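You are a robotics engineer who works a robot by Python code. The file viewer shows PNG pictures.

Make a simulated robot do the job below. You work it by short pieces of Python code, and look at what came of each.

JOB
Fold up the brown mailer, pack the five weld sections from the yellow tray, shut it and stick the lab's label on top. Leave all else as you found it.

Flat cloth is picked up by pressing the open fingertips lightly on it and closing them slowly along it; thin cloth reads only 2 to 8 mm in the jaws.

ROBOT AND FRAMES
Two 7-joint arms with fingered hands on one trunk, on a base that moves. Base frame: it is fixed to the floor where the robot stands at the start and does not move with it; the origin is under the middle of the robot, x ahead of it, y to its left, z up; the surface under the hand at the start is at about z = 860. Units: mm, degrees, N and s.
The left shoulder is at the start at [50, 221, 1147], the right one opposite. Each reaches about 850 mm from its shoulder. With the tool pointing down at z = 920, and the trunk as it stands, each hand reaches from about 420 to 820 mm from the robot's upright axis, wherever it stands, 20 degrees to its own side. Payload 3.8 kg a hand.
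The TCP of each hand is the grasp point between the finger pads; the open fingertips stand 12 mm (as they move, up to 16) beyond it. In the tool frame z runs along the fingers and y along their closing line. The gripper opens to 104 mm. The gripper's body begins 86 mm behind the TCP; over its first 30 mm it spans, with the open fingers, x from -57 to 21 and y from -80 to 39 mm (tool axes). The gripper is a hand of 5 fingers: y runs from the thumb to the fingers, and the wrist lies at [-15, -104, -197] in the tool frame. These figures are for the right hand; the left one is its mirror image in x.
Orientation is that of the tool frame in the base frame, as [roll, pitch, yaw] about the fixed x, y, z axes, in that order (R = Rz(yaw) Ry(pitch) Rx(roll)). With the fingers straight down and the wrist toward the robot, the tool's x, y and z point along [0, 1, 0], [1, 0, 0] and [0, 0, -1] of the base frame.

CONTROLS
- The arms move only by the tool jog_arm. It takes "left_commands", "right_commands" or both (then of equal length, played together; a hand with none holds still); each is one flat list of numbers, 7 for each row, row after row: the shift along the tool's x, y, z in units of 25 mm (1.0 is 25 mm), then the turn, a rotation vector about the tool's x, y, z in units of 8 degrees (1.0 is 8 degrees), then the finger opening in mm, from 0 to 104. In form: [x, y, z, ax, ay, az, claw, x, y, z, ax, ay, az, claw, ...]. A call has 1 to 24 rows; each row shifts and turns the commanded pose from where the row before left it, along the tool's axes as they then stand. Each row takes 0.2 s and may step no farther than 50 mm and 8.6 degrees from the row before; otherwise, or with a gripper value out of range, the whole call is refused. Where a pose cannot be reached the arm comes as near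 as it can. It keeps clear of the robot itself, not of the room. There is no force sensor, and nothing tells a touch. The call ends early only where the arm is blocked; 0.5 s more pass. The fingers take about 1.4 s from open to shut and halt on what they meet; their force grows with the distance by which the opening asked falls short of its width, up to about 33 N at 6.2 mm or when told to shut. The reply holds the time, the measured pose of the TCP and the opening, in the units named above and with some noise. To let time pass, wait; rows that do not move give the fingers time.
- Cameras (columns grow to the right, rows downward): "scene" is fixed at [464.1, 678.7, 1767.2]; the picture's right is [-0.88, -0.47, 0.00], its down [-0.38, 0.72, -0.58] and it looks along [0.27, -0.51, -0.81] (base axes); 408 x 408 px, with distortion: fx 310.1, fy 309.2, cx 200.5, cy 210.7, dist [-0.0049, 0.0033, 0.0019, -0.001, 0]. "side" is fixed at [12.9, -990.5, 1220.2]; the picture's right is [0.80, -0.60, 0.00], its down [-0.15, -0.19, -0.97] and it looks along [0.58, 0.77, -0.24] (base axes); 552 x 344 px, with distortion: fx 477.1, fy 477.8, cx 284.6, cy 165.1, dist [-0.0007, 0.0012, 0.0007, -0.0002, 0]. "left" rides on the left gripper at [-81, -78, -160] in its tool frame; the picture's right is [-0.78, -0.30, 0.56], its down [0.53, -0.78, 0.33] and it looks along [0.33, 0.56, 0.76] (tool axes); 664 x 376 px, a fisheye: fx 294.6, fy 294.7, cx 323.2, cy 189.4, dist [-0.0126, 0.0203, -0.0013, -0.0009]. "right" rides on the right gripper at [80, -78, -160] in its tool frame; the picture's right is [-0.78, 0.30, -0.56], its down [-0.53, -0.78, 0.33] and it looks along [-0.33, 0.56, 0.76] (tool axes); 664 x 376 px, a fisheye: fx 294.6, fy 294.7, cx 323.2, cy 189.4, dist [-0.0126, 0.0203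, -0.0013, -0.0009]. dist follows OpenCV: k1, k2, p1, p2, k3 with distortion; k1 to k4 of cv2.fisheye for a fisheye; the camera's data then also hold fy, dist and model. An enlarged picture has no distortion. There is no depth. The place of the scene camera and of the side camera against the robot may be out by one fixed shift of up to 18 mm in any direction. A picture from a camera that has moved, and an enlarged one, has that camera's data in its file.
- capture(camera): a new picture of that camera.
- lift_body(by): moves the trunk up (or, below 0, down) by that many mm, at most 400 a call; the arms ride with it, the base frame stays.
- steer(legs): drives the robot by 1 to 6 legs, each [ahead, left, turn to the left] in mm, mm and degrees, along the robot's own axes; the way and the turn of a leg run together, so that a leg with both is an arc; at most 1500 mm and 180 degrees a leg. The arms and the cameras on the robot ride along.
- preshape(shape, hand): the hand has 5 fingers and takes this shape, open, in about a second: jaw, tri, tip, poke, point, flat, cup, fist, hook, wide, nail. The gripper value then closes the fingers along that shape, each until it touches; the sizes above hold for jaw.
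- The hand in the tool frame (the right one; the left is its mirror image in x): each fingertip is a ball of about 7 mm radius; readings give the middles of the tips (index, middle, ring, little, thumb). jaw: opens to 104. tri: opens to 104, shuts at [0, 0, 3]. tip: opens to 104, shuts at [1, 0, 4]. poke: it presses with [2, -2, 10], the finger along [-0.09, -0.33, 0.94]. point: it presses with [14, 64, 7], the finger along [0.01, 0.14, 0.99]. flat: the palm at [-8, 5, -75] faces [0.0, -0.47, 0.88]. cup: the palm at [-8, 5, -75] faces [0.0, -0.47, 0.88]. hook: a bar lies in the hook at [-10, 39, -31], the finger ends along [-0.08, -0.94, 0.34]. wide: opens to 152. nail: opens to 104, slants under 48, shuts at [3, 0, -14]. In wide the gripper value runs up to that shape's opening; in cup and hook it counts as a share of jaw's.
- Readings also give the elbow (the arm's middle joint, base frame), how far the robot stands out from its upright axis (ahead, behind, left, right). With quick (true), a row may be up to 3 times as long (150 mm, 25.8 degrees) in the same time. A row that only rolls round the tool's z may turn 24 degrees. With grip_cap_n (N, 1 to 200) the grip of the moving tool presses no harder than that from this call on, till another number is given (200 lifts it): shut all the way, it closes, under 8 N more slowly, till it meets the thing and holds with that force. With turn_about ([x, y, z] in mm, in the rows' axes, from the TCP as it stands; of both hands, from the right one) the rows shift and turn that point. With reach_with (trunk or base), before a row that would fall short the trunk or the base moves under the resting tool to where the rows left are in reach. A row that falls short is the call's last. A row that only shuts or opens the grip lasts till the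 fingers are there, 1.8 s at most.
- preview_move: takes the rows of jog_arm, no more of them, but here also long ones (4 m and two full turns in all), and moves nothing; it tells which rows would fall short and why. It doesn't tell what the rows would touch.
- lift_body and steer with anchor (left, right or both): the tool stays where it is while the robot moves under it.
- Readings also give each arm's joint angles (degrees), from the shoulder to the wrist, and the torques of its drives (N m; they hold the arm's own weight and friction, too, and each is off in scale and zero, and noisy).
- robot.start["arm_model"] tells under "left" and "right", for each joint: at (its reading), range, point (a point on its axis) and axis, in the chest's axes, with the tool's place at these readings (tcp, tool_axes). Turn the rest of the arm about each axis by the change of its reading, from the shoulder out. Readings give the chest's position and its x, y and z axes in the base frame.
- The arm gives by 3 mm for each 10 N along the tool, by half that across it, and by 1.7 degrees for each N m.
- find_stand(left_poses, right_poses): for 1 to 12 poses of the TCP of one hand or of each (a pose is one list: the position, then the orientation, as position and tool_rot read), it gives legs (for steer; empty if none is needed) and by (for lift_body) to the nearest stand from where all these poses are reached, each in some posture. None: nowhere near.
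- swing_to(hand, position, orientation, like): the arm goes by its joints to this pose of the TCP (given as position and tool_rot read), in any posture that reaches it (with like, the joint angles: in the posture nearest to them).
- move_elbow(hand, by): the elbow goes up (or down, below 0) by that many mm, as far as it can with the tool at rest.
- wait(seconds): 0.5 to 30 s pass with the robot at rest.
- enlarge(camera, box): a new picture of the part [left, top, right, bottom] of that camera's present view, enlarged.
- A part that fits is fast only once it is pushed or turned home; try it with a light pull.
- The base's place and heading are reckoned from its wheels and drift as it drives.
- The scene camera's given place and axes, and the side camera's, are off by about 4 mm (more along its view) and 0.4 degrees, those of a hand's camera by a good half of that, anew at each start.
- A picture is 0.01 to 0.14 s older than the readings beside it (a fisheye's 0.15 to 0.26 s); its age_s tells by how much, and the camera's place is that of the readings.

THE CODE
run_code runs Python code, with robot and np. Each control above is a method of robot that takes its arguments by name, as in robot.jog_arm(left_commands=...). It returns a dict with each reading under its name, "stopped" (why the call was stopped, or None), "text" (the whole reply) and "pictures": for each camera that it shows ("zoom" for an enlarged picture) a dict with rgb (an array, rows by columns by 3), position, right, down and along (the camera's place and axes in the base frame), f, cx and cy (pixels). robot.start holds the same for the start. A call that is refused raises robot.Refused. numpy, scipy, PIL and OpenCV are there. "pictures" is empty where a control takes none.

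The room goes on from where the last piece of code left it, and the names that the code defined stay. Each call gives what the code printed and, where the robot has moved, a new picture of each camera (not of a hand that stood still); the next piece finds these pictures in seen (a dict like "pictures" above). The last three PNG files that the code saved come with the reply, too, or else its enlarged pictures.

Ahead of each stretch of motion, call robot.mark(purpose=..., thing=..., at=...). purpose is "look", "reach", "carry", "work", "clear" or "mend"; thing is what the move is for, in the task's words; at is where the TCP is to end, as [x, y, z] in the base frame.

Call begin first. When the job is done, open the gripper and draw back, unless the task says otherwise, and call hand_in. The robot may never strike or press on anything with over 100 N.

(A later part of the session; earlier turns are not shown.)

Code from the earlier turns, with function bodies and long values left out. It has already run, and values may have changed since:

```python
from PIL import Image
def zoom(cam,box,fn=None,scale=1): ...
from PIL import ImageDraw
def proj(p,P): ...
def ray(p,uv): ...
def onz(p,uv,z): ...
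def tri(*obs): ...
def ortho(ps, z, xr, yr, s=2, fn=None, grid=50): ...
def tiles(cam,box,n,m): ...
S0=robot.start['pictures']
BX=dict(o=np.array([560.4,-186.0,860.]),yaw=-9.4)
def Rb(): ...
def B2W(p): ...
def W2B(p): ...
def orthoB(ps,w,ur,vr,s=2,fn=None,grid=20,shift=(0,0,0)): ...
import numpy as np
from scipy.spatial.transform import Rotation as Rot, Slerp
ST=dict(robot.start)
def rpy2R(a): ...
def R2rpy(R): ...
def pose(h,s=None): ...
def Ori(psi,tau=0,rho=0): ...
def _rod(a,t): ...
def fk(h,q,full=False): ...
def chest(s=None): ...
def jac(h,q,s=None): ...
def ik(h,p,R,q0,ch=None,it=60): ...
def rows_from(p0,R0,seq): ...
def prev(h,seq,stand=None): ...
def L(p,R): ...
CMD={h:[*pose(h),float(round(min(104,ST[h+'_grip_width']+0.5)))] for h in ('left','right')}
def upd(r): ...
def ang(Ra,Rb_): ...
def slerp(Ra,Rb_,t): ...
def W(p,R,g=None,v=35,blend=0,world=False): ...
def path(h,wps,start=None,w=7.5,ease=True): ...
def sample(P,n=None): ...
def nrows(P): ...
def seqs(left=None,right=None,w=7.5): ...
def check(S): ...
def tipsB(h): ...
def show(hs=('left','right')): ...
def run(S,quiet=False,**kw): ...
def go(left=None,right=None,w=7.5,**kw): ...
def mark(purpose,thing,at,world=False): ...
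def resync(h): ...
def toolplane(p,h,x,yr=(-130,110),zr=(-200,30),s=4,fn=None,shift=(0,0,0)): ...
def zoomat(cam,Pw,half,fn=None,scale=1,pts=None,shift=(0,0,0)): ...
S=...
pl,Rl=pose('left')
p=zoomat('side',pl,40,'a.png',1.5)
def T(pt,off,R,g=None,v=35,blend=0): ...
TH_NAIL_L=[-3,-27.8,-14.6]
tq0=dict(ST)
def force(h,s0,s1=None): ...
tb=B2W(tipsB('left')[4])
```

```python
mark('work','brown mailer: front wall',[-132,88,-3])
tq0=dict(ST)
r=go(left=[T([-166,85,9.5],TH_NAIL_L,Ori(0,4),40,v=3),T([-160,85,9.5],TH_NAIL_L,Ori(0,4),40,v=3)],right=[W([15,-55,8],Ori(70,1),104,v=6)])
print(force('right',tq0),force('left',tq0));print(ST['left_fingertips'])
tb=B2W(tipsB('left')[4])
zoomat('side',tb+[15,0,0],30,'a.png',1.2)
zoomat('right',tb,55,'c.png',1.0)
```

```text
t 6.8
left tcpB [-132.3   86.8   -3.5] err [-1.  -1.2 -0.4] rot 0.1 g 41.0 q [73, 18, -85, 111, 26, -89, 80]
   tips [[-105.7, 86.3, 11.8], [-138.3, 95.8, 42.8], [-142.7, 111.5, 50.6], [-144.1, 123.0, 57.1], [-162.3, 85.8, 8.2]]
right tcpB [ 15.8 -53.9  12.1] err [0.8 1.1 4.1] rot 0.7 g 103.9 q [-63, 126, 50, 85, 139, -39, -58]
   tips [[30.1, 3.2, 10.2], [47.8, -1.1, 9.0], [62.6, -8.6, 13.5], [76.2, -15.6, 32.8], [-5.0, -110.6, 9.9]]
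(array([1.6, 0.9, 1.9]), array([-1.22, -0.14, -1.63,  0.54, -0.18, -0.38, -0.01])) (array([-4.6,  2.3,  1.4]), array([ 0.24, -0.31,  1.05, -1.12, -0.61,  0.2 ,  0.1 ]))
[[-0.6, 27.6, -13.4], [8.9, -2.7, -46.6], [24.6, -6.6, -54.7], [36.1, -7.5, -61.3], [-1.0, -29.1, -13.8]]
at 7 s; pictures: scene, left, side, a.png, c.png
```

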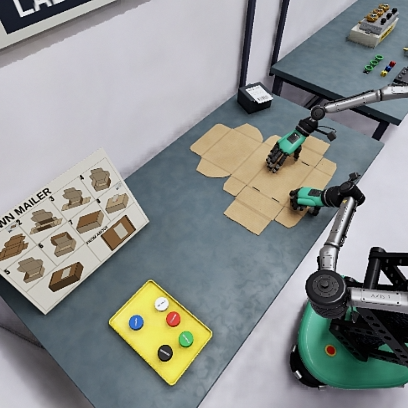

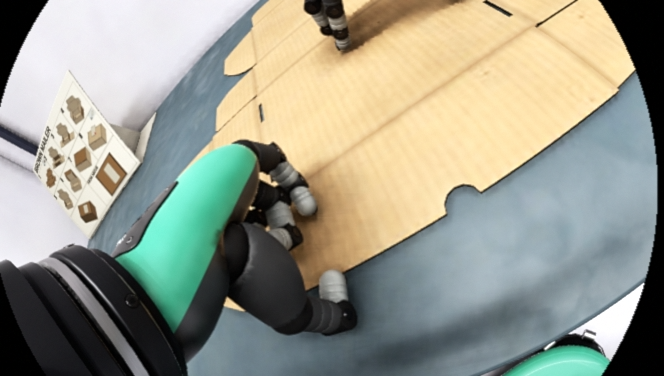

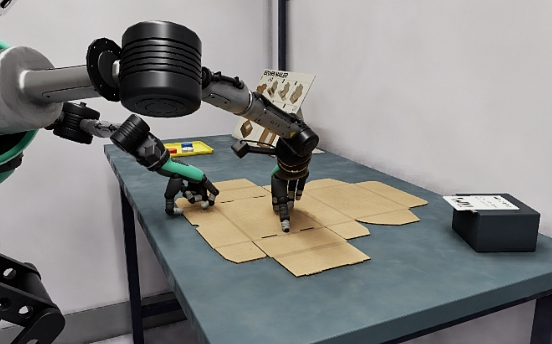

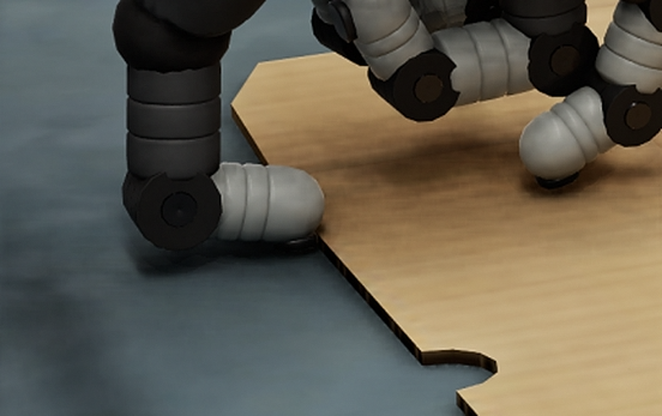

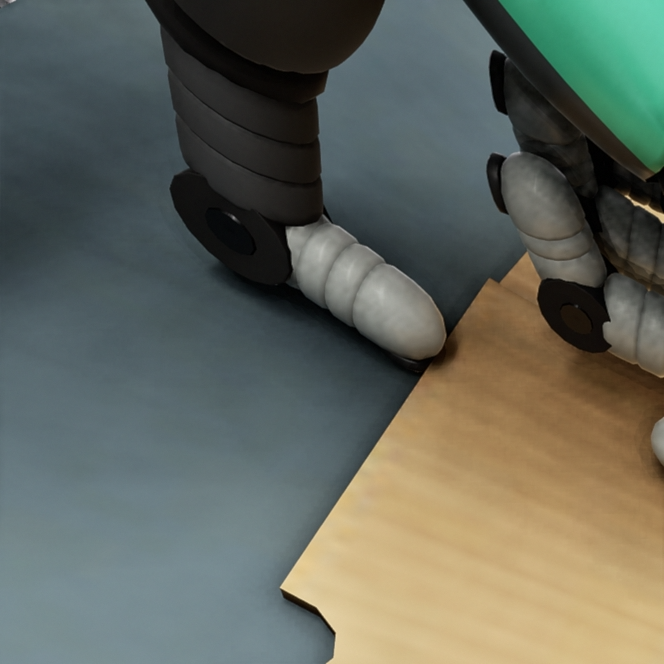

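```python
def arcF(th,r,dc=(-5.5,8)):
    t=np.radians(th);return [-79.5-r*np.cos(t)+dc[0],85,1.5+r*np.sin(t)+dc[1]]
tq0=dict(ST)
r=go(left=[T(arcF(th,74.3),TH_NAIL_L,Ori(0,4),40,v=5) for th in (3,8,14,20)])
print(force('left',tq0));print(ST['left_fingertips'])
tb=B2W(tipsB('left')[4])
zoomat('side',tb+[15,0,0],40,'a.png',1.2)
```

```text
t 8.7
left tcpB [-125.1   87.7   22.4] err [ 0.9 -0.3  0.1] rot 0.2 g 40.9 q [76, 18, -83, 112, 29, -90, 79]
   tips [[-98.6, 87.2, 37.7], [-131.2, 96.7, 68.7], [-135.7, 112.4, 76.4], [-137.1, 123.9, 82.9], [-153.7, 86.3, 36.0]]
(array([ 1.9, -1.6,  0.2]), array([-0.18,  0.58, -0.82,  0.17,  0.53, -0.15, -0.08]))
[[-0.6, 27.6, -13.4], [8.9, -2.7, -46.6], [24.6, -6.6, -54.7], [36.1, -7.5, -61.3], [-1.4, -27.5, -15.6]]
at 9 s; pictures: scene, right, left, side, a.png
```

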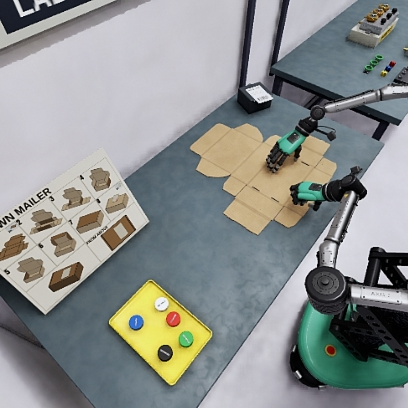

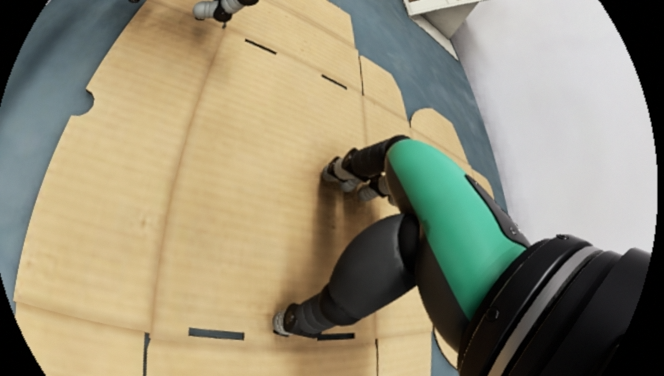

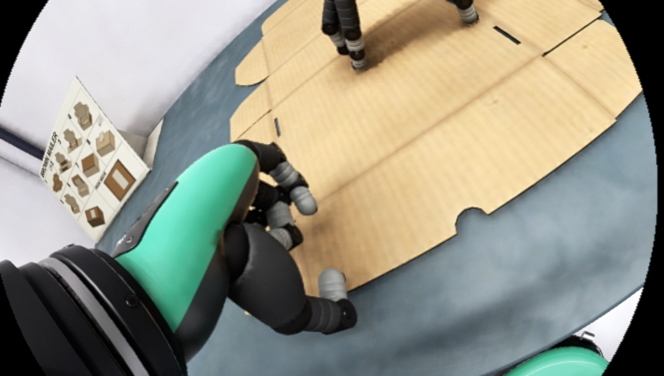

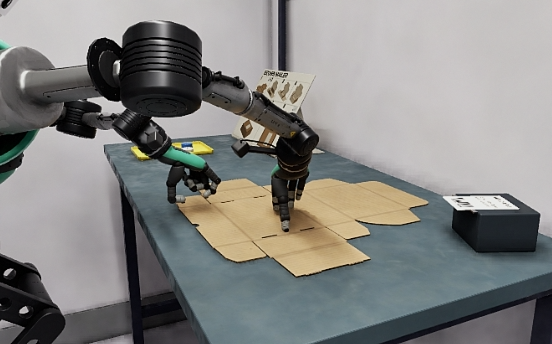

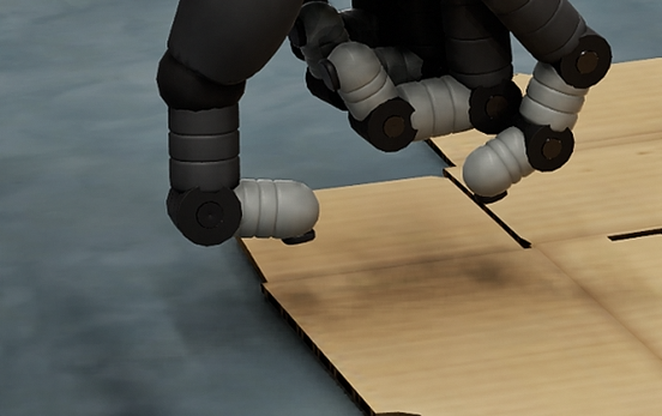

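```python
lib3=r'''
def Hm(axis,pt,deg):
    M=np.eye(4);R=Rot.from_rotvec(np.radians(deg)*np.array(axis,float)).as_matrix();M[:3,:3]=R;M[:3,3]=np.array(pt)-R@np.array(pt);return M
HZ=1.5
PAN={} # name:(parent,axis,point,polygon)
PAN['base']=(None,None,None,[(-79.5,-123.8),(79.5,-123.8),(79.5,123.8),(-79.5,123.8)])
PAN['F']=('base',(0,1,0),(-79.5,0,HZ),[(-79.5,-120.5),(-157,-120.5),(-157,-10.5),(-150,-8),(-146.5,0),(-150,8),(-157,10.5),(-157,120.5),(-79.5,120.5)])
PAN['K']=('base',(0,-1,0),(79.5,0,HZ),[(79.5,-120.5),(156.7,-120.5),(156.7,120.5),(79.5,120.5)])
PAN['lid']=('K',(0,-1,0),(156.7,0,HZ),[(156.7,-112.5),(311,-112.5),(311,112.5),(156.7,112.5)])
PAN['tuck']=('lid',(0,-1,0),(311,0,HZ),[(311,-107.5),(360,-107.5),(372,-104),(379,-97),(382.5,-85),(382.5,85),(379,97),(372,104),(360,107.5),(311,107.5)])
for n,s in(('L',1),('R',-1)):
    PAN['eF'+n]=('F',(s,0,0),(0,s*120.5,HZ),[(-82,s*120.5),(-82,s*191.5),(-86,s*195),(-139.5,s*195),(-152,s*170),(-155,s*120.5)])
    PAN['eK'+n]=('K',(s,0,0),(0,s*120.5,HZ),[(82,s*120.5),(82,s*191.5),(86,s*195),(139.5,s*195),(151.5,s*170),(154.5,s*120.5)])
    PAN['o'+n]=('base',(s,0,0),(0,s*123.8,HZ),[(-80.5,s*123.8),(-80.5,s*201.2),(80.5,s*201.2),(80.5,s*123.8)])
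    PAN['t'+n]=('o'+n,(s,0,0),(0,s*201.2,HZ),[(-76.5,s*201.2),(-76.5,s*208),(76.5,s*208),(76.5,s*201.2)])
    PAN['i'+n]=('t'+n,(s,0,0),(0,s*208,HZ),[(-76.5,s*208),(-73.7,s*284.6),(-57,s*284.6),(-55,s*287.6),(-28,s*287.6),(-26,s*284.6),(26,s*284.6),(28,s*287.6),(55,s*287.6),(57,s*284.6),(73.7,s*284.6),(76.5,s*208)])
    PAN['d'+n]=('lid',(s,0,0),(0,s*112.5,HZ),[(159,s*112.5),(161,s*123),(166,s*135),(175.5,s*146),(188,s*158),(205,s*169.5),(224.5,s*181),(280.5,s*181),(304,s*112.5)])
A={k:0. for k in PAN}
def frames(a=None):
    a={**A,**(a or {})};F={}
    for k,(par,ax,pt,poly) in PAN.items(): F[k]=np.eye(4) if par is None else F[par]@Hm(ax,pt,a[k])
    return F
def PP(k,pt,a=None): return (frames(a)[k]@np.r_[pt,1])[:3]
CS={'scene':np.zeros(3),'side':np.zeros(3),'left':np.zeros(3),'right':np.zeros(3)}
def overlay(p,cam,fn=None,a=None,scale=1.5,faces=(3,),only=None,tips=True):
    im=Image.fromarray(p['rgb']);im=im.resize((int(im.width*scale),int(im.height*scale)),Image.LANCZOS);d=ImageDraw.Draw(im,'RGBA');F=frames(a)
    for k,(par,ax,pt,poly) in PAN.items():
        if only and k not in only: continue
        for z in faces:
            P=np.array([[x,y,z,1] for x,y in poly+poly[:1]])@F[k].T
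            P=np.vstack([np.linspace(P[i],P[i+1],8) for i in range(len(P)-1)])[:,:3]
            uv=(proj(p,B2W(P)+CS[cam])+.5)*scale
            if np.abs(uv).max()<2e4: d.line([tuple(q) for q in uv],fill=(255,0,0,170) if z>1.4 else (0,80,255,170),width=1)
    if tips:
        for h in('left','right'):
            for q in (proj(p,B2W(tipsB(h))+CS[cam])+.5)*scale:
                if np.abs(q).max()<2e4: d.ellipse([q[0]-2,q[1]-2,q[0]+2,q[1]+2],fill=(0,255,255,255))
    if fn: im.save(fn)
    return im
def view(cam,ptB,half,fn,scale=1.5,ov=True,**kw):
    p=zoomat(cam,B2W(ptB),half)
    if ov: overlay(p,cam,fn,scale=scale,**kw)
    else:
        im=Image.fromarray(p['rgb']);im.resize((int(im.width*scale),int(im.height*scale)),Image.LANCZOS).save(fn)
    return p
'''
exec(lib3); open('lib3.py','w').write(lib3)
CS['scene']=np.array([3.5,-4,0.]);CS['side']=np.array([1.5,0.5,2.7])
view('side',[-100,0,0],60,'a.png',2)
p=robot.capture(camera='right')['pictures']['right'];orthoB([p]+tiles('right',[5,5,400,370],2,2),3,[-180,180],[-180,220],2.5,'b.png')
```

```text
at 11 s; pictures: a.png, b.png
```

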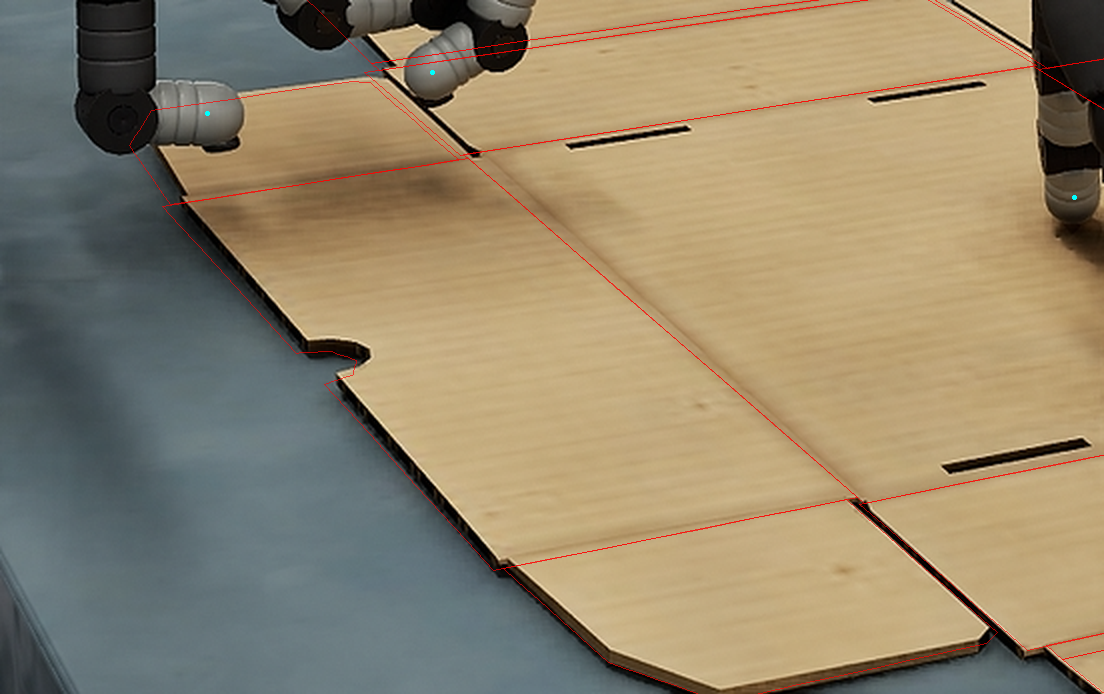

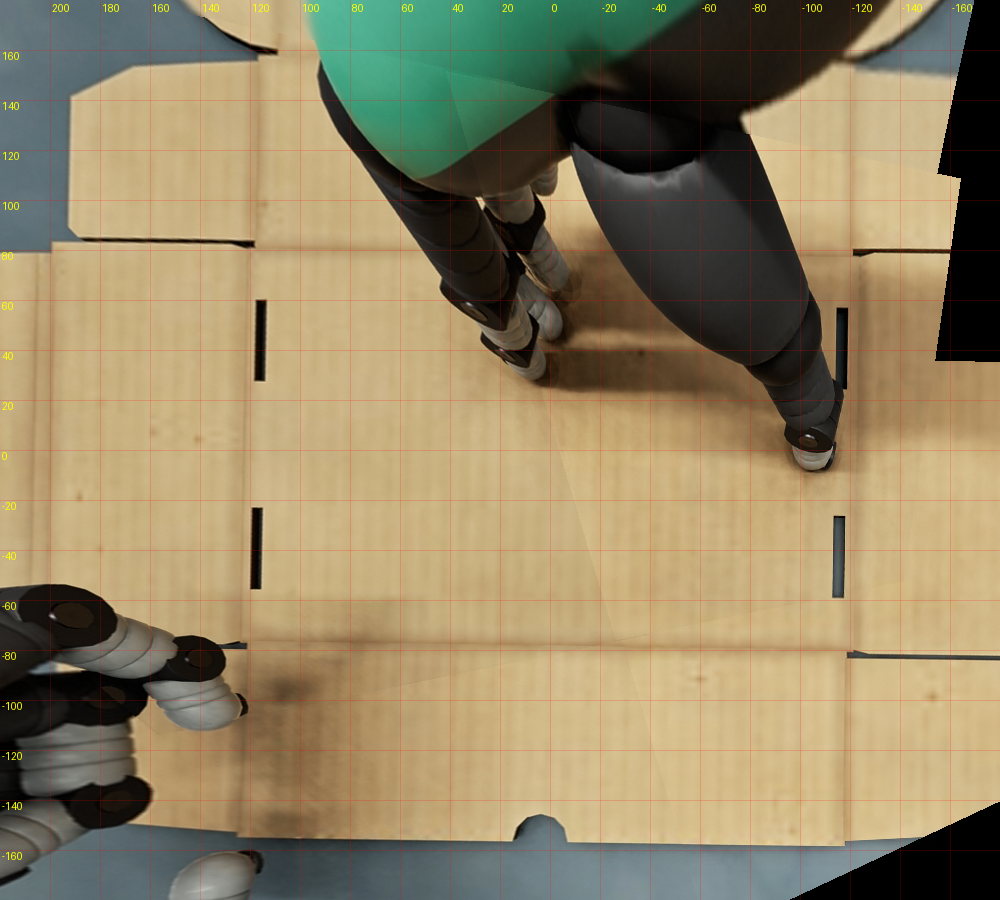

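```python
def rebase(du=0,dv=0,dyaw=0):
    BX['o']=B2W([du,dv,0]);BX['yaw']+=dyaw;print(BX)
def rel(h,d,g=None,v=10,blend=0,R=None):
    return W(CMD[h][0]+Rb()@np.array(d,float),CMD[h][1] if R is None else Rb()@R,g,v,blend,world=True)
rebase(0.7,0.3,-0.8)
mark('mend','brown mailer: front wall',[-130,30,-5])
S=seqs(left=[T([-170,45,25],TH_NAIL_L,Ori(0,6),40,v=20,blend=12),T([-168,28,12],TH_NAIL_L,Ori(0,6),40,v=10,blend=3),T([-166,28,6.8],TH_NAIL_L,Ori(0,6),40,v=4)],right=[rel('right',[0,0,-2])])
check(S);r=run(S)
tq0=dict(ST)
tb=B2W(tipsB('left')[4]);print(ST['left_fingertips'])
zoomat('side',tb+[15,0,0],25,'a.png',1.2)
r=go(left=[T([-157,28,6.8],TH_NAIL_L,Ori(0,6),40,v=3)])
print(force('left',tq0));print(ST['left_fingertips'])
zoomat('side',tb+[15,0,0],25,'b.png',1.2)
zoomat('right',tb,45,'c.png',1.0)
```

```text
{'o': array([ 561.58256332, -184.97943937,  860.        ]), 'yaw': -10.200000000000001}
left 7 rows: every row is in reach
right 7 rows: every row is in reach
t 13.6
left tcpB [-137.4   30.3   -5.5] err [-0.6 -0.7 -0.7] rot 0.4 g 40.9 q [73, 8, -88, 105, 23, -91, 83]
   tips [[-111.4, 29.7, 10.8], [-145.1, 39.0, 40.6], [-149.9, 54.6, 48.3], [-151.5, 66.1, 54.8], [-167.0, 28.5, 6.3]]
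right tcpB [ 16.3 -54.1  12.6] err [1.2 1.  6.6] rot 0.9 g 95.0 q [-63, 126, 50, 85, 139, -39, -58]
   tips [[29.8, 3.1, 10.7], [46.4, -2.7, 11.0], [62.4, -8.1, 14.1], [76.1, -15.0, 33.4], [-3.6, -106.6, 9.1]]
[[-0.6, 27.6, -13.4], [8.9, -2.7, -46.6], [24.6, -6.6, -54.7], [36.1, -7.5, -61.3], [-1.7, -28.2, -14.9]]
t 15.2
left tcpB [-131.9   30.4   -4.2] err [-4.  -0.6  0.6] rot 0.5 g 41.0 q [74, 8, -87, 104, 24, -90, 82]
   tips [[-105.7, 29.7, 11.9], [-139.2, 39.0, 41.9], [-143.9, 54.7, 49.7], [-145.4, 66.1, 56.3], [-162.4, 29.9, 7.3]]
(array([-3.5, -1.2,  1.5]), array([ 0.38,  2.03,  0.03, -1.16, -0.69,  0.24,  0.11]))
[[-0.6, 27.6, -13.4], [8.9, -2.7, -46.6], [24.6, -6.6, -54.7], [36.1, -7.5, -61.3], [-0.5, -29.2, -14.5]]
at 16 s; pictures: scene, left, side, a.png, b.png, c.png
```

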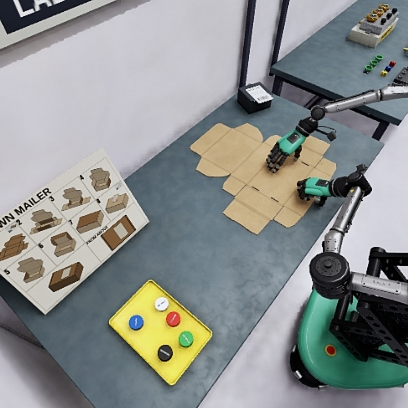

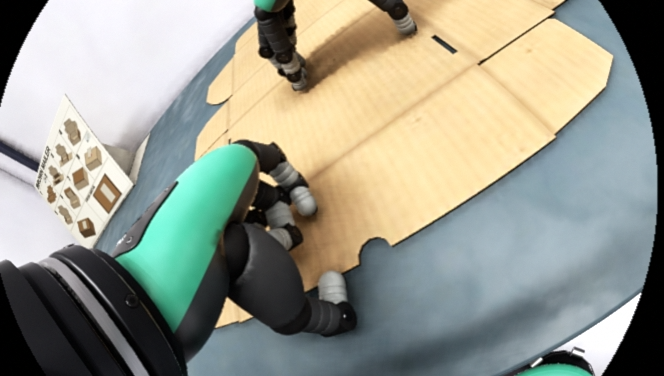

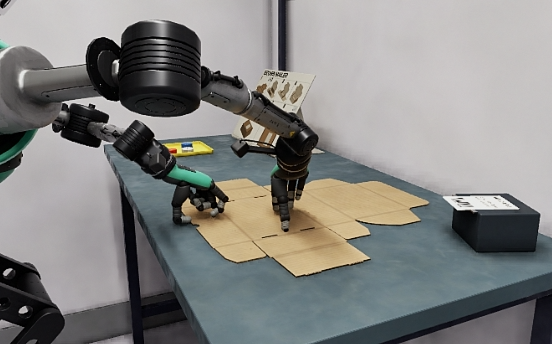

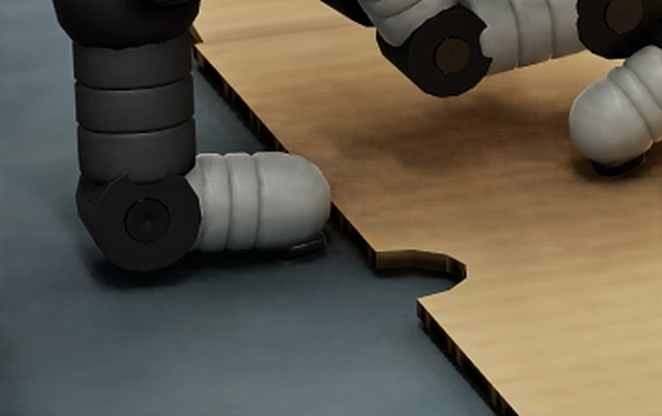

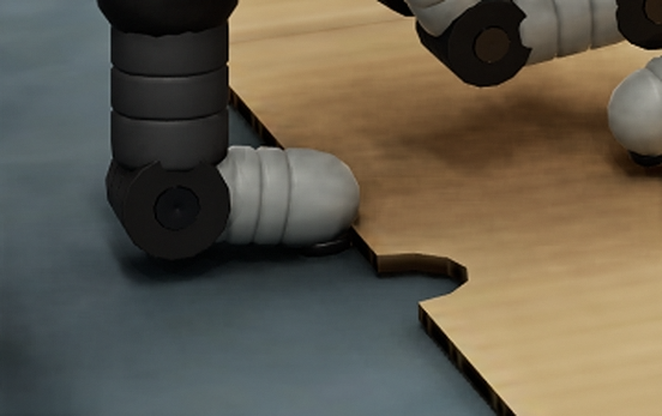

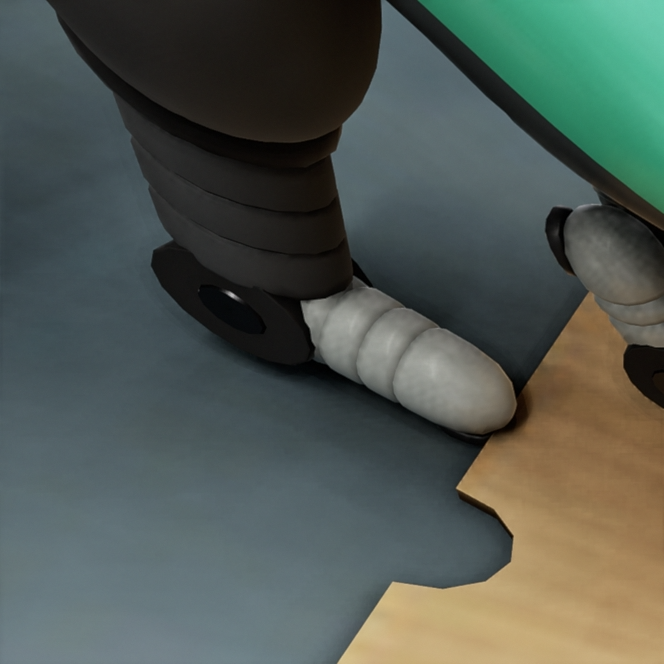

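```python
r=go(left=[T([-157,28,10],TH_NAIL_L,Ori(0,6),40,v=3),T([-156.5,28,16],TH_NAIL_L,Ori(0,6),40,v=3)])
print(force('left',tq0));print(ST['left_fingertips'])
zoomat('side',tb+[15,0,0],25,'b.png',1.2)
zoomat('right',tb,45,'c.png',1.0)
```

```text
t 19.0
left tcpB [-129.4   31.4    1.3] err [-2.1  0.4 -3.1] rot 0.4 g 41.2 q [74, 8, -87, 104, 24, -90, 82]
   tips [[-103.3, 30.7, 17.5], [-136.9, 39.9, 47.4], [-141.6, 55.6, 55.2], [-143.1, 67.0, 61.8], [-159.4, 27.8, 13.6]]
(array([-2.7,  0.6, -4. ]), array([ 2.57, -0.36,  1.87, -0.15, -0.69,  0.25,  0.2 ]))
[[-0.6, 27.6, -13.4], [8.9, -2.7, -46.6], [24.6, -6.6, -54.7], [36.1, -7.5, -61.3], [-3.5, -28.6, -15.3]]
at 19 s; pictures: scene, left, side, b.png, c.png
```

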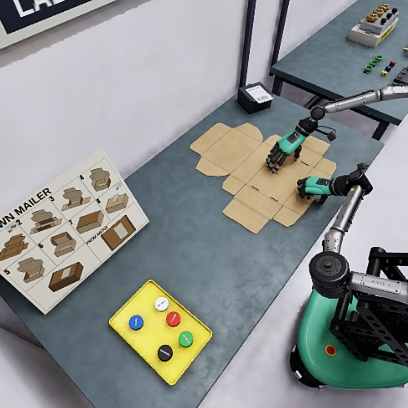

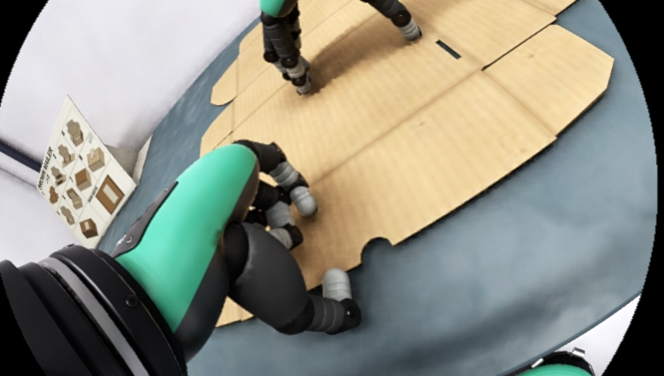

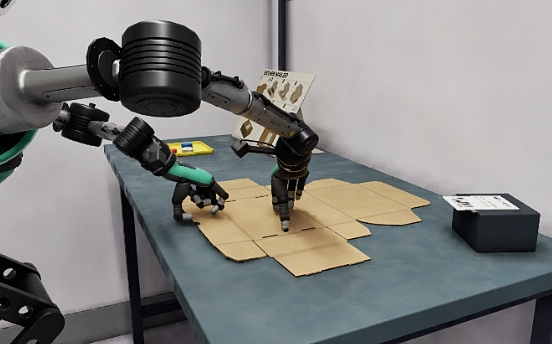

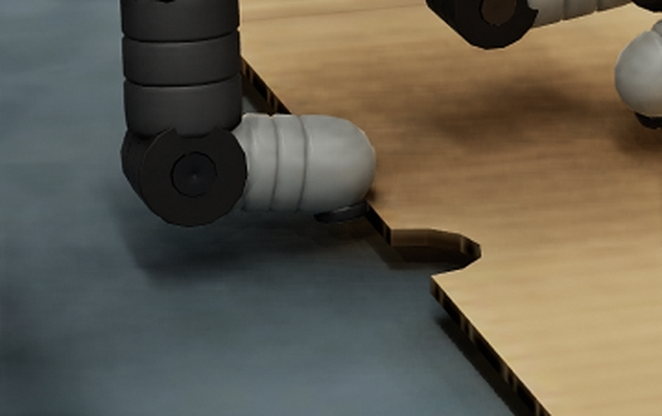

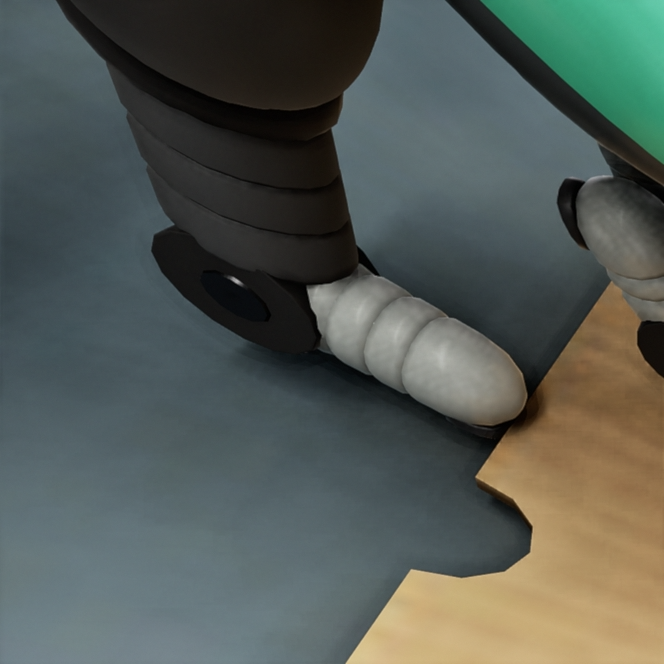

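```python
def arcF(th,r,dc=(-5.5,7.5),v=28):
    t=np.radians(th);return [-79.5-r*np.cos(t)+dc[0],v,1.5+r*np.sin(t)+dc[1]]
r=go(left=[T(arcF(th,rr),TH_NAIL_L,Ori(0,6),40,v=5) for th,rr in ((10,70.3),(17,69.5),(25,69),(33,68.5))])
print(force('left',tq0));print(ST['left_fingertips'])
tb=B2W(tipsB('left')[4])
view('side',[-100,0,0],60,'a.png',2)
zoomat('side',tb+[15,0,0],25,'b.png',1.2)
```

```text
t 23.2
left tcpB [-114.5   31.2   35.2] err [-1.2  0.2  0.5] rot 0.3 g 40.8 q [77, 7, -84, 103, 28, -91, 80]
   tips [[-88.5, 30.6, 51.5], [-122.2, 39.8, 81.3], [-126.9, 55.5, 89.0], [-128.6, 67.0, 95.5], [-144.3, 30.6, 47.4]]
(array([ 1.5, -1.6, -3.4]), array([ 1.47,  0.15,  0.46,  0.73, -0.08,  0.06,  0.16]))
[[-0.6, 27.6, -13.4], [8.9, -2.7, -46.6], [24.6, -6.6, -54.7], [36.1, -7.5, -61.3], [-0.5, -28.3, -15.3]]
at 24 s; pictures: scene, left, side, a.png, b.png
```

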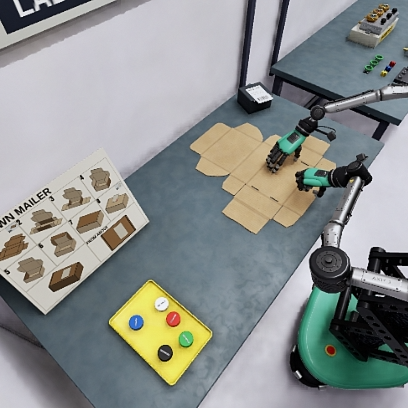

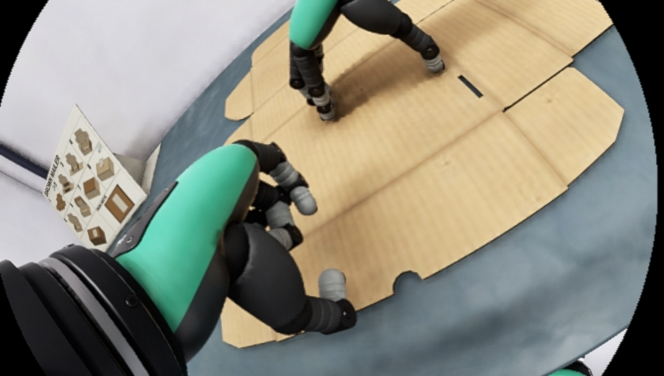

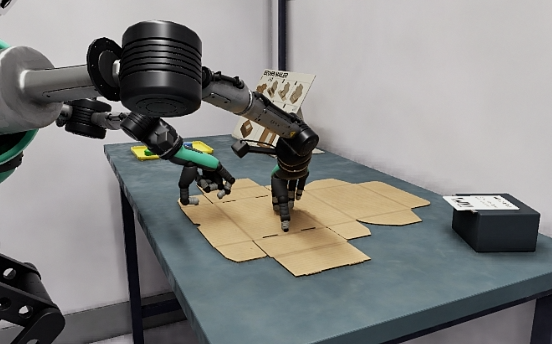

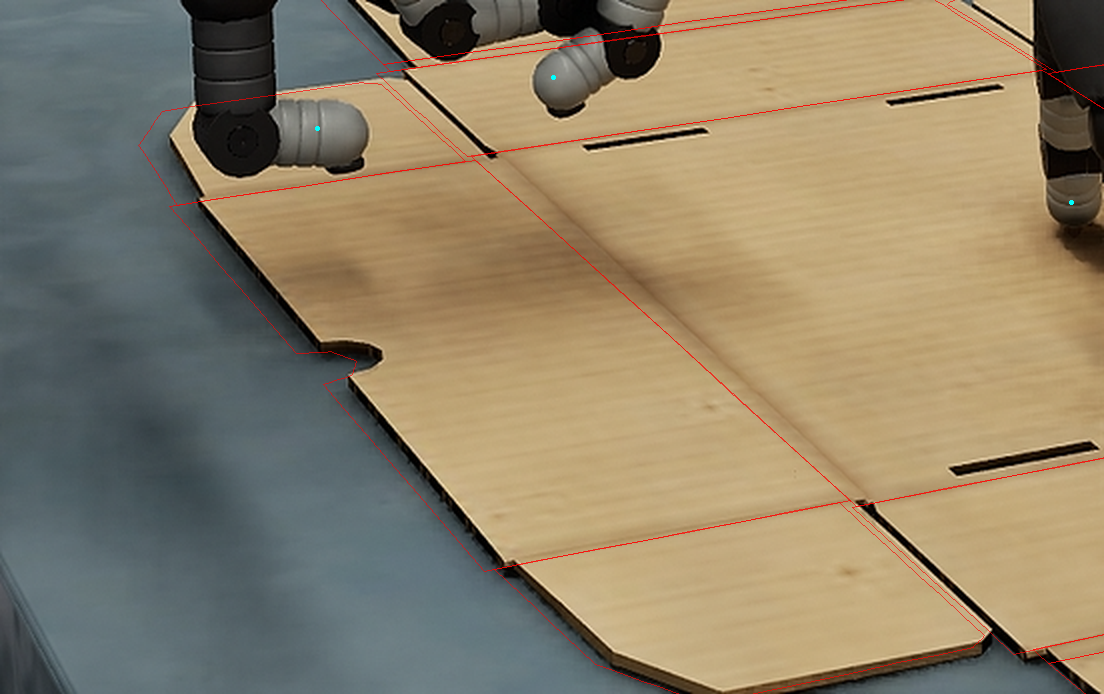

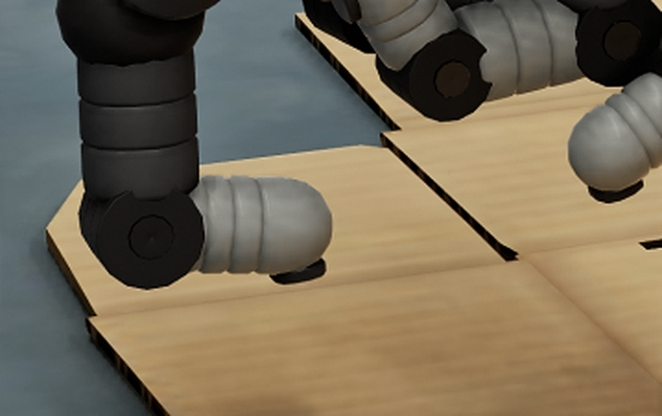

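```python
pL=robot.capture(camera='left')['pictures']['left']
orthoB([S0['left']],0,[-330,-120],[-330,330],2,'a.png')
orthoB([pL]+tiles('left',[330,100,660,372],2,2),0,[-330,-120],[-330,330],2,'b.png')
p=robot.capture(camera='right')['pictures']['right'];orthoB([p]+tiles('right',[5,5,400,370],2,2),3,[-180,180],[-180,220],2.5,'c.png')
```

```text
at 28 s; pictures: a.png, b.png, c.png
```

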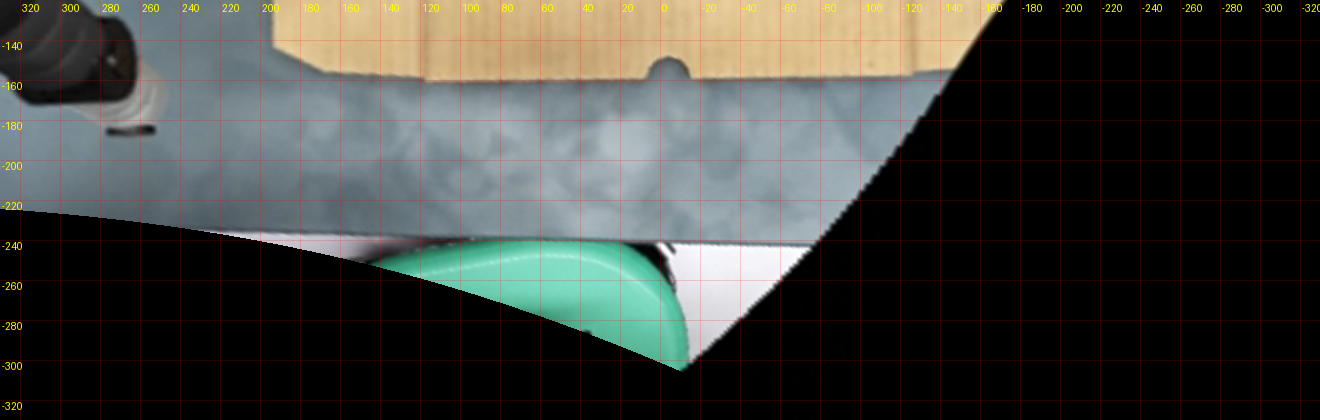

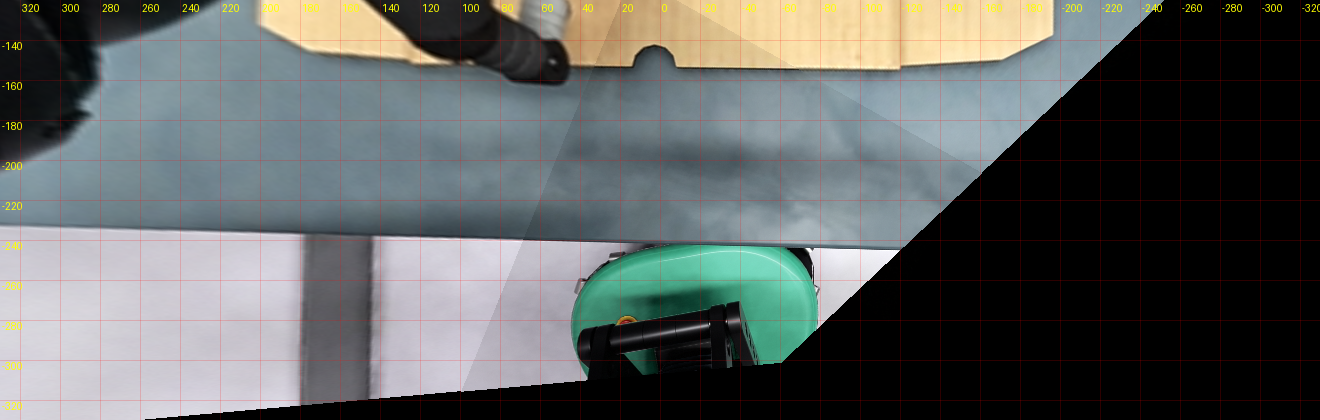

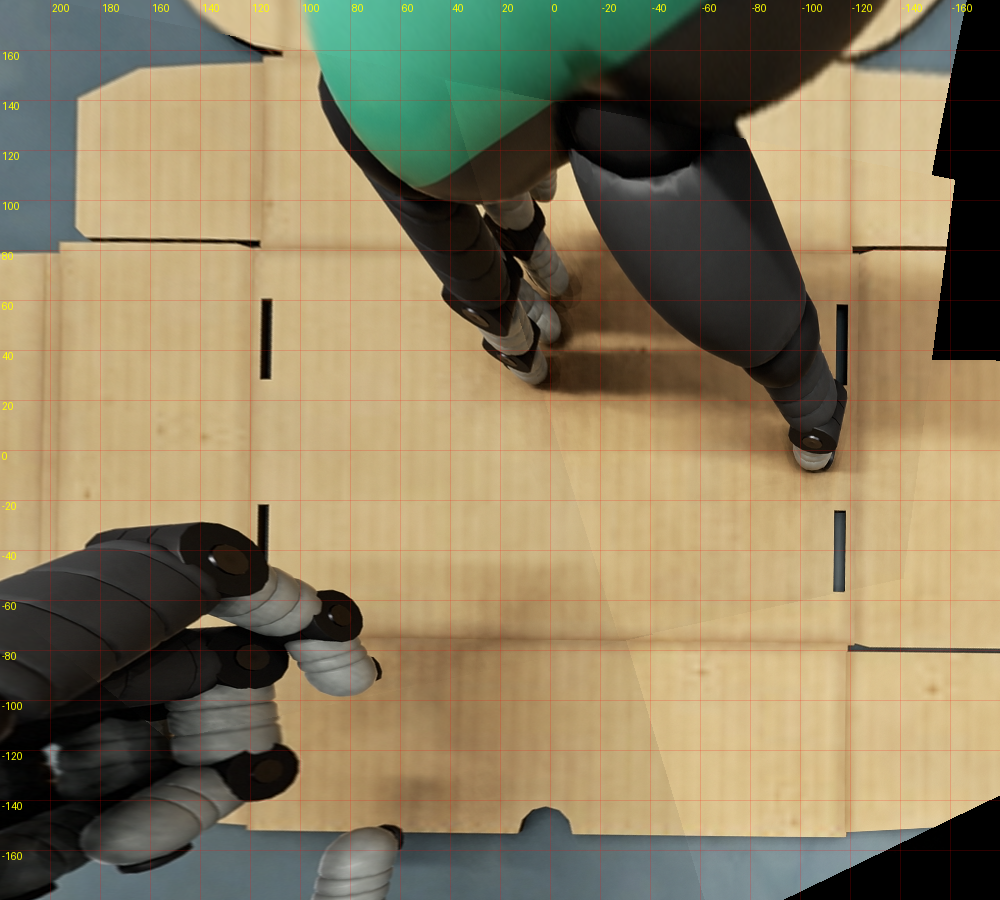

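```python
lib4=r'''
MCP=np.array([[9,22,-78],[-9,25,-82],[-27,23,-83],[-42,18,-85.]]);LL=[(44,25,20),(46,26,20),(44,25,20),(39,21,17)]
def chain(m,t,L,k=.75):
    d=np.array(t[1:])-m[1:];D=np.linalg.norm(d);best=None
    for a in np.radians(np.arange(0,125,2.)):
        P=np.cumsum([[L[0],0],[L[1]*np.cos(a),L[1]*np.sin(a)],[L[2]*np.cos(a*(1+k)),L[2]*np.sin(a*(1+k))]],0)
        e=abs(np.linalg.norm(P[2])-D)
        if best is None or e<best[0]: best=(e,P)
    P=best[1];r=np.arctan2(d[1],d[0])-np.arctan2(P[2,1],P[2,0]);P=P@np.array([[np.cos(r),np.sin(r)],[-np.sin(r),np.cos(r)]])+m[1:]
    return [m,np.r_[m[0]*.5+t[0]*.5,P[0]],np.r_[m[0]*.25+t[0]*.75,P[1]],np.array(t,float)]
def spheres(h,tips,nail=False):
    tips=np.array(tips,float).copy();sg=np.array([1 if h=='right' else -1,1,1.]);tips*=sg;out=[];names=[]
    def cap(a,b,ra,rb,nm):
        n=max(2,int(np.linalg.norm(np.array(a)-b)/(0.8*min(ra,rb)))+1)
        for t in np.linspace(0,1,n): out.append(np.r_[np.array(a)*(1-t)+np.array(b)*t,ra*(1-t)+rb*t]);names.append(nm)
    for i,nm in enumerate(('idx','mid','ring','lit')):
        c=chain(MCP[i],tips[i],LL[i])
        cap(c[0],c[1],10,9,nm+'1');cap(c[1],c[2],9,8,nm+'2');cap(c[2],c[3],8,7,nm+'3')
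        cap(MCP[i],[MCP[i][0]*.7-4,-40,-117],13,17,'palm')
    t=tips[4];cm=np.array([5,-35,-95.])
    if nail: ip=t+[0,-21,-4.5];mp=np.array([3,-46,-53.])+[0,(t[1]+28)*.4,0]
    else: mp=cm+(t-cm)*.43+[0,-3,0];ip=cm+(t-cm)*.79+[0,-3,0]
    cap(cm,mp,15,11,'th1');cap(mp,ip,10,9.5,'th2');cap(ip,t,9,7.5,'th3')
    cap([-15,-62,-140],[-15,-104,-197],36,46,'wrist');cap([80,-78,-160],[88,-92,-178],24,24,'cam');cap([80,-88,-172],[15,-85,-170],12,12,'cam')
    o=np.array(out);o[:,:3]*=sg;return o,names
def jawtips(h,g):
    o=np.array([[6,59,3],[-11,59,4],[-28,60,0],[-43,57,-19],[0,-60,2.]]);s=np.array([[6,7,4],[-11,7,4],[-27,8,0],[-42,10,-12],[0,-8,3.]])
    return (s+(o-s)*g/104)*[1 if h=='right' else -1,1,1]
def polyd(P2,poly):
    poly=np.array(poly,float);d=np.full(len(P2),1e9);ins=np.zeros(len(P2),bool)
    for a,b in zip(poly,np.roll(poly,-1,0)):
        e=b-a;t=np.clip((P2-a)@e/(e@e),0,1);d=np.minimum(d,np.linalg.norm(P2-a-t[:,None]*e,axis=1))
        ins^=((a[1]>P2[:,1])!=(b[1]>P2[:,1]))&(P2[:,0]<a[0]+(P2[:,1]-a[1])*e[0]/(e[1] if e[1]!=0 else 1e-9))
    return np.where(ins,0,d)
def placed(sp,p,R,world=True):
    X=sp[0][:,:3]@R.T+p;return W2B(X) if world else X
def clear(sp,p,R,a=None,lim=8,skip=(),world=True):
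    X=placed(sp,p,R,world);F=frames(a);res={}
    for k,(par,ax,pt,poly) in PAN.items():
        if k in skip: continue
        Q=(X-F[k][:3,3])@F[k][:3,:3];d=np.hypot(polyd(Q[:,:2],poly),np.maximum(0,np.abs(Q[:,2]-1.5)-1.5))-sp[0][:,3]
        for i in np.where(d<lim)[0]:
            key=k+':'+sp[1][i];res[key]=min(res.get(key,99),round(float(d[i]),1))
    d=X[:,2]-sp[0][:,3];i=np.argmin(d)
    if d[i]<lim: res['z0:'+sp[1][i]]=round(float(d[i]),1)
    return res
def hh(spl,pl,Rl,spr,pr,Rr):
    X=placed(spl,pl,Rl);Y=placed(spr,pr,Rr);d=np.linalg.norm(X[:,None]-Y[None],axis=2)-spl[0][:,3][:,None]-spr[0][:,3][None]
    i,j=np.unravel_index(np.argmin(d),d.shape);return round(float(d[i,j]),1),spl[1][i],spr[1][j]
def cursp(h): return spheres(h,ST[h+'_fingertips'],ST[h+'_shape']=='nail' and ST[h+'_grip_width']<50)
def hhS(S,spl=None,spr=None):
    spl=spl or cursp('left');spr=spr or cursp('right');n=len(next(iter(S.values())))
    return min((hh(spl,*(S['left'][i] if 'left' in S else CMD['left'])[:2],spr,*(S['right'][i] if 'right' in S else CMD['right'])[:2])+(i,)) for i in range(n))
'''
exec(lib4); open('lib4.py','w').write(lib4)
EDGE=dict(o=B2W([-241.3,0,0]),yaw=-11.7)
def edgeframe(din,v): 
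    R=Rot.from_euler('z',EDGE['yaw'],degrees=True).as_matrix();return dict(o=EDGE['o']+R@[din,v,0],yaw=EDGE['yaw'])
rebase(3,-1,-0.6)
B1=dict(BX); rp=W2B(CMD['right'][0]); rR=Rb().T@CMD['right'][1]
BX.update(edgeframe(62,50));print(BX,W2B([0,0,860]))
for nm,h,sq in [('drag','right',[(rp+[90,0,0],rR),(rp,rR)]),
  ('hold0','left',[([-55,70,60],Ori(0,0)),([-55,70,10],Ori(0,0))]),
  ('hold20','left',[([-52,70,60],Ori(-20,0)),([-52,70,10],Ori(-20,0))]),
  ('hook','right',[(rp+[90,0,0],rR),(rp,rR),(rp+[60,0,70],Ori(50,5)),([250,-50,130],Ori(10,10)),([395,-50,30],Ori(0,10)),([340,-50,20],Ori(0,10)),([280,-50,140],Ori(0,10)),([195,-50,240],Ori(0,10)),([70,-50,280],Ori(0,10)),([-55,-50,250],Ori(0,10))])]:
    print(nm,prev(h,sq)['text'].split('\n')[0])
B2=dict(BX);BX.update(B1)
```

```text
{'o': array([ 564.3580654, -186.4948892,  860.       ]), 'yaw': -10.8}
{'o': array([ 394.94734214, -105.86056331,  860.        ]), 'yaw': -11.7} [-408.20862374   23.57077502    0.        ]
drag every row is in reach
hold0 every row is in reach
hold20 every row is in reach
hook right hand would fall short: row 5, 6, 10 (row 5: joint 1, 2 at its end (1 is at the shoulder); short by 64.0 mm and 4.0 degrees; the last pose is in reach with the trunk moved by -100.0 mm; with reach_with the robot looks for a place from which the rows are in reach)
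at 30 s; pictures: scene, side
```

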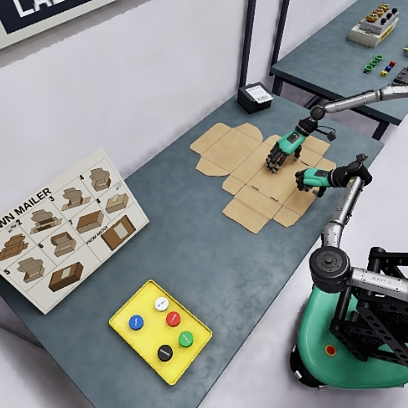

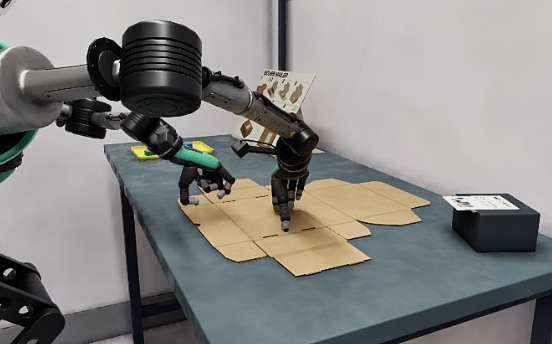

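```python
BX.update(B2)
mark('carry','brown mailer: slide to the bench edge',rp+[0,0,2.5])
S=seqs(left=[W([10,80,65],Ori(-8,4),60,v=22,blend=40),W([-55,85,50],Ori(-15,0),104,v=22)],
       right=[rel('right',[0,0,2.5],v=5),W(rp+[0,0,2.5],rR,104,v=16)])
check(S);print(hhS(S))
r=run(S)
p=robot.capture(camera='right')['pictures']['right'];orthoB([p]+tiles('right',[5,5,400,370],2,2),3,[-180,180],[-180,220],2.5,'c.png')
view('side',[50,0,0],170,'a.png',2)
```

```text
left 14 rows: every row is in reach
right 14 rows: every row is in reach
(76.6, 'idx2', 'idx1', 13)
t 33.0
left tcpB [-53.9  84.2  48.8] err [ 1.1 -0.8 -1.2] rot 0.2 g 98.6 q [75, 37, -80, 137, 40, -87, 68]
   tips [[2.0, 69.6, 45.8], [-54.2, 93.4, 95.4], [-53.9, 109.5, 103.6], [-51.8, 120.9, 110.2], [-111.2, 99.5, 46.4]]
right tcpB [ 15.8 -53.1  12.4] err [3.1 0.8 3.9] rot 0.8 g 97.9 q [-31, 123, 16, 130, 107, -15, -16]
   tips [[28.7, 4.2, 10.7], [47.3, 0.2, 10.0], [61.5, -6.8, 13.8], [75.4, -13.6, 33.0], [-3.0, -109.3, 9.1]]
at 35 s; pictures: scene, right, left, side, c.png, a.png
```

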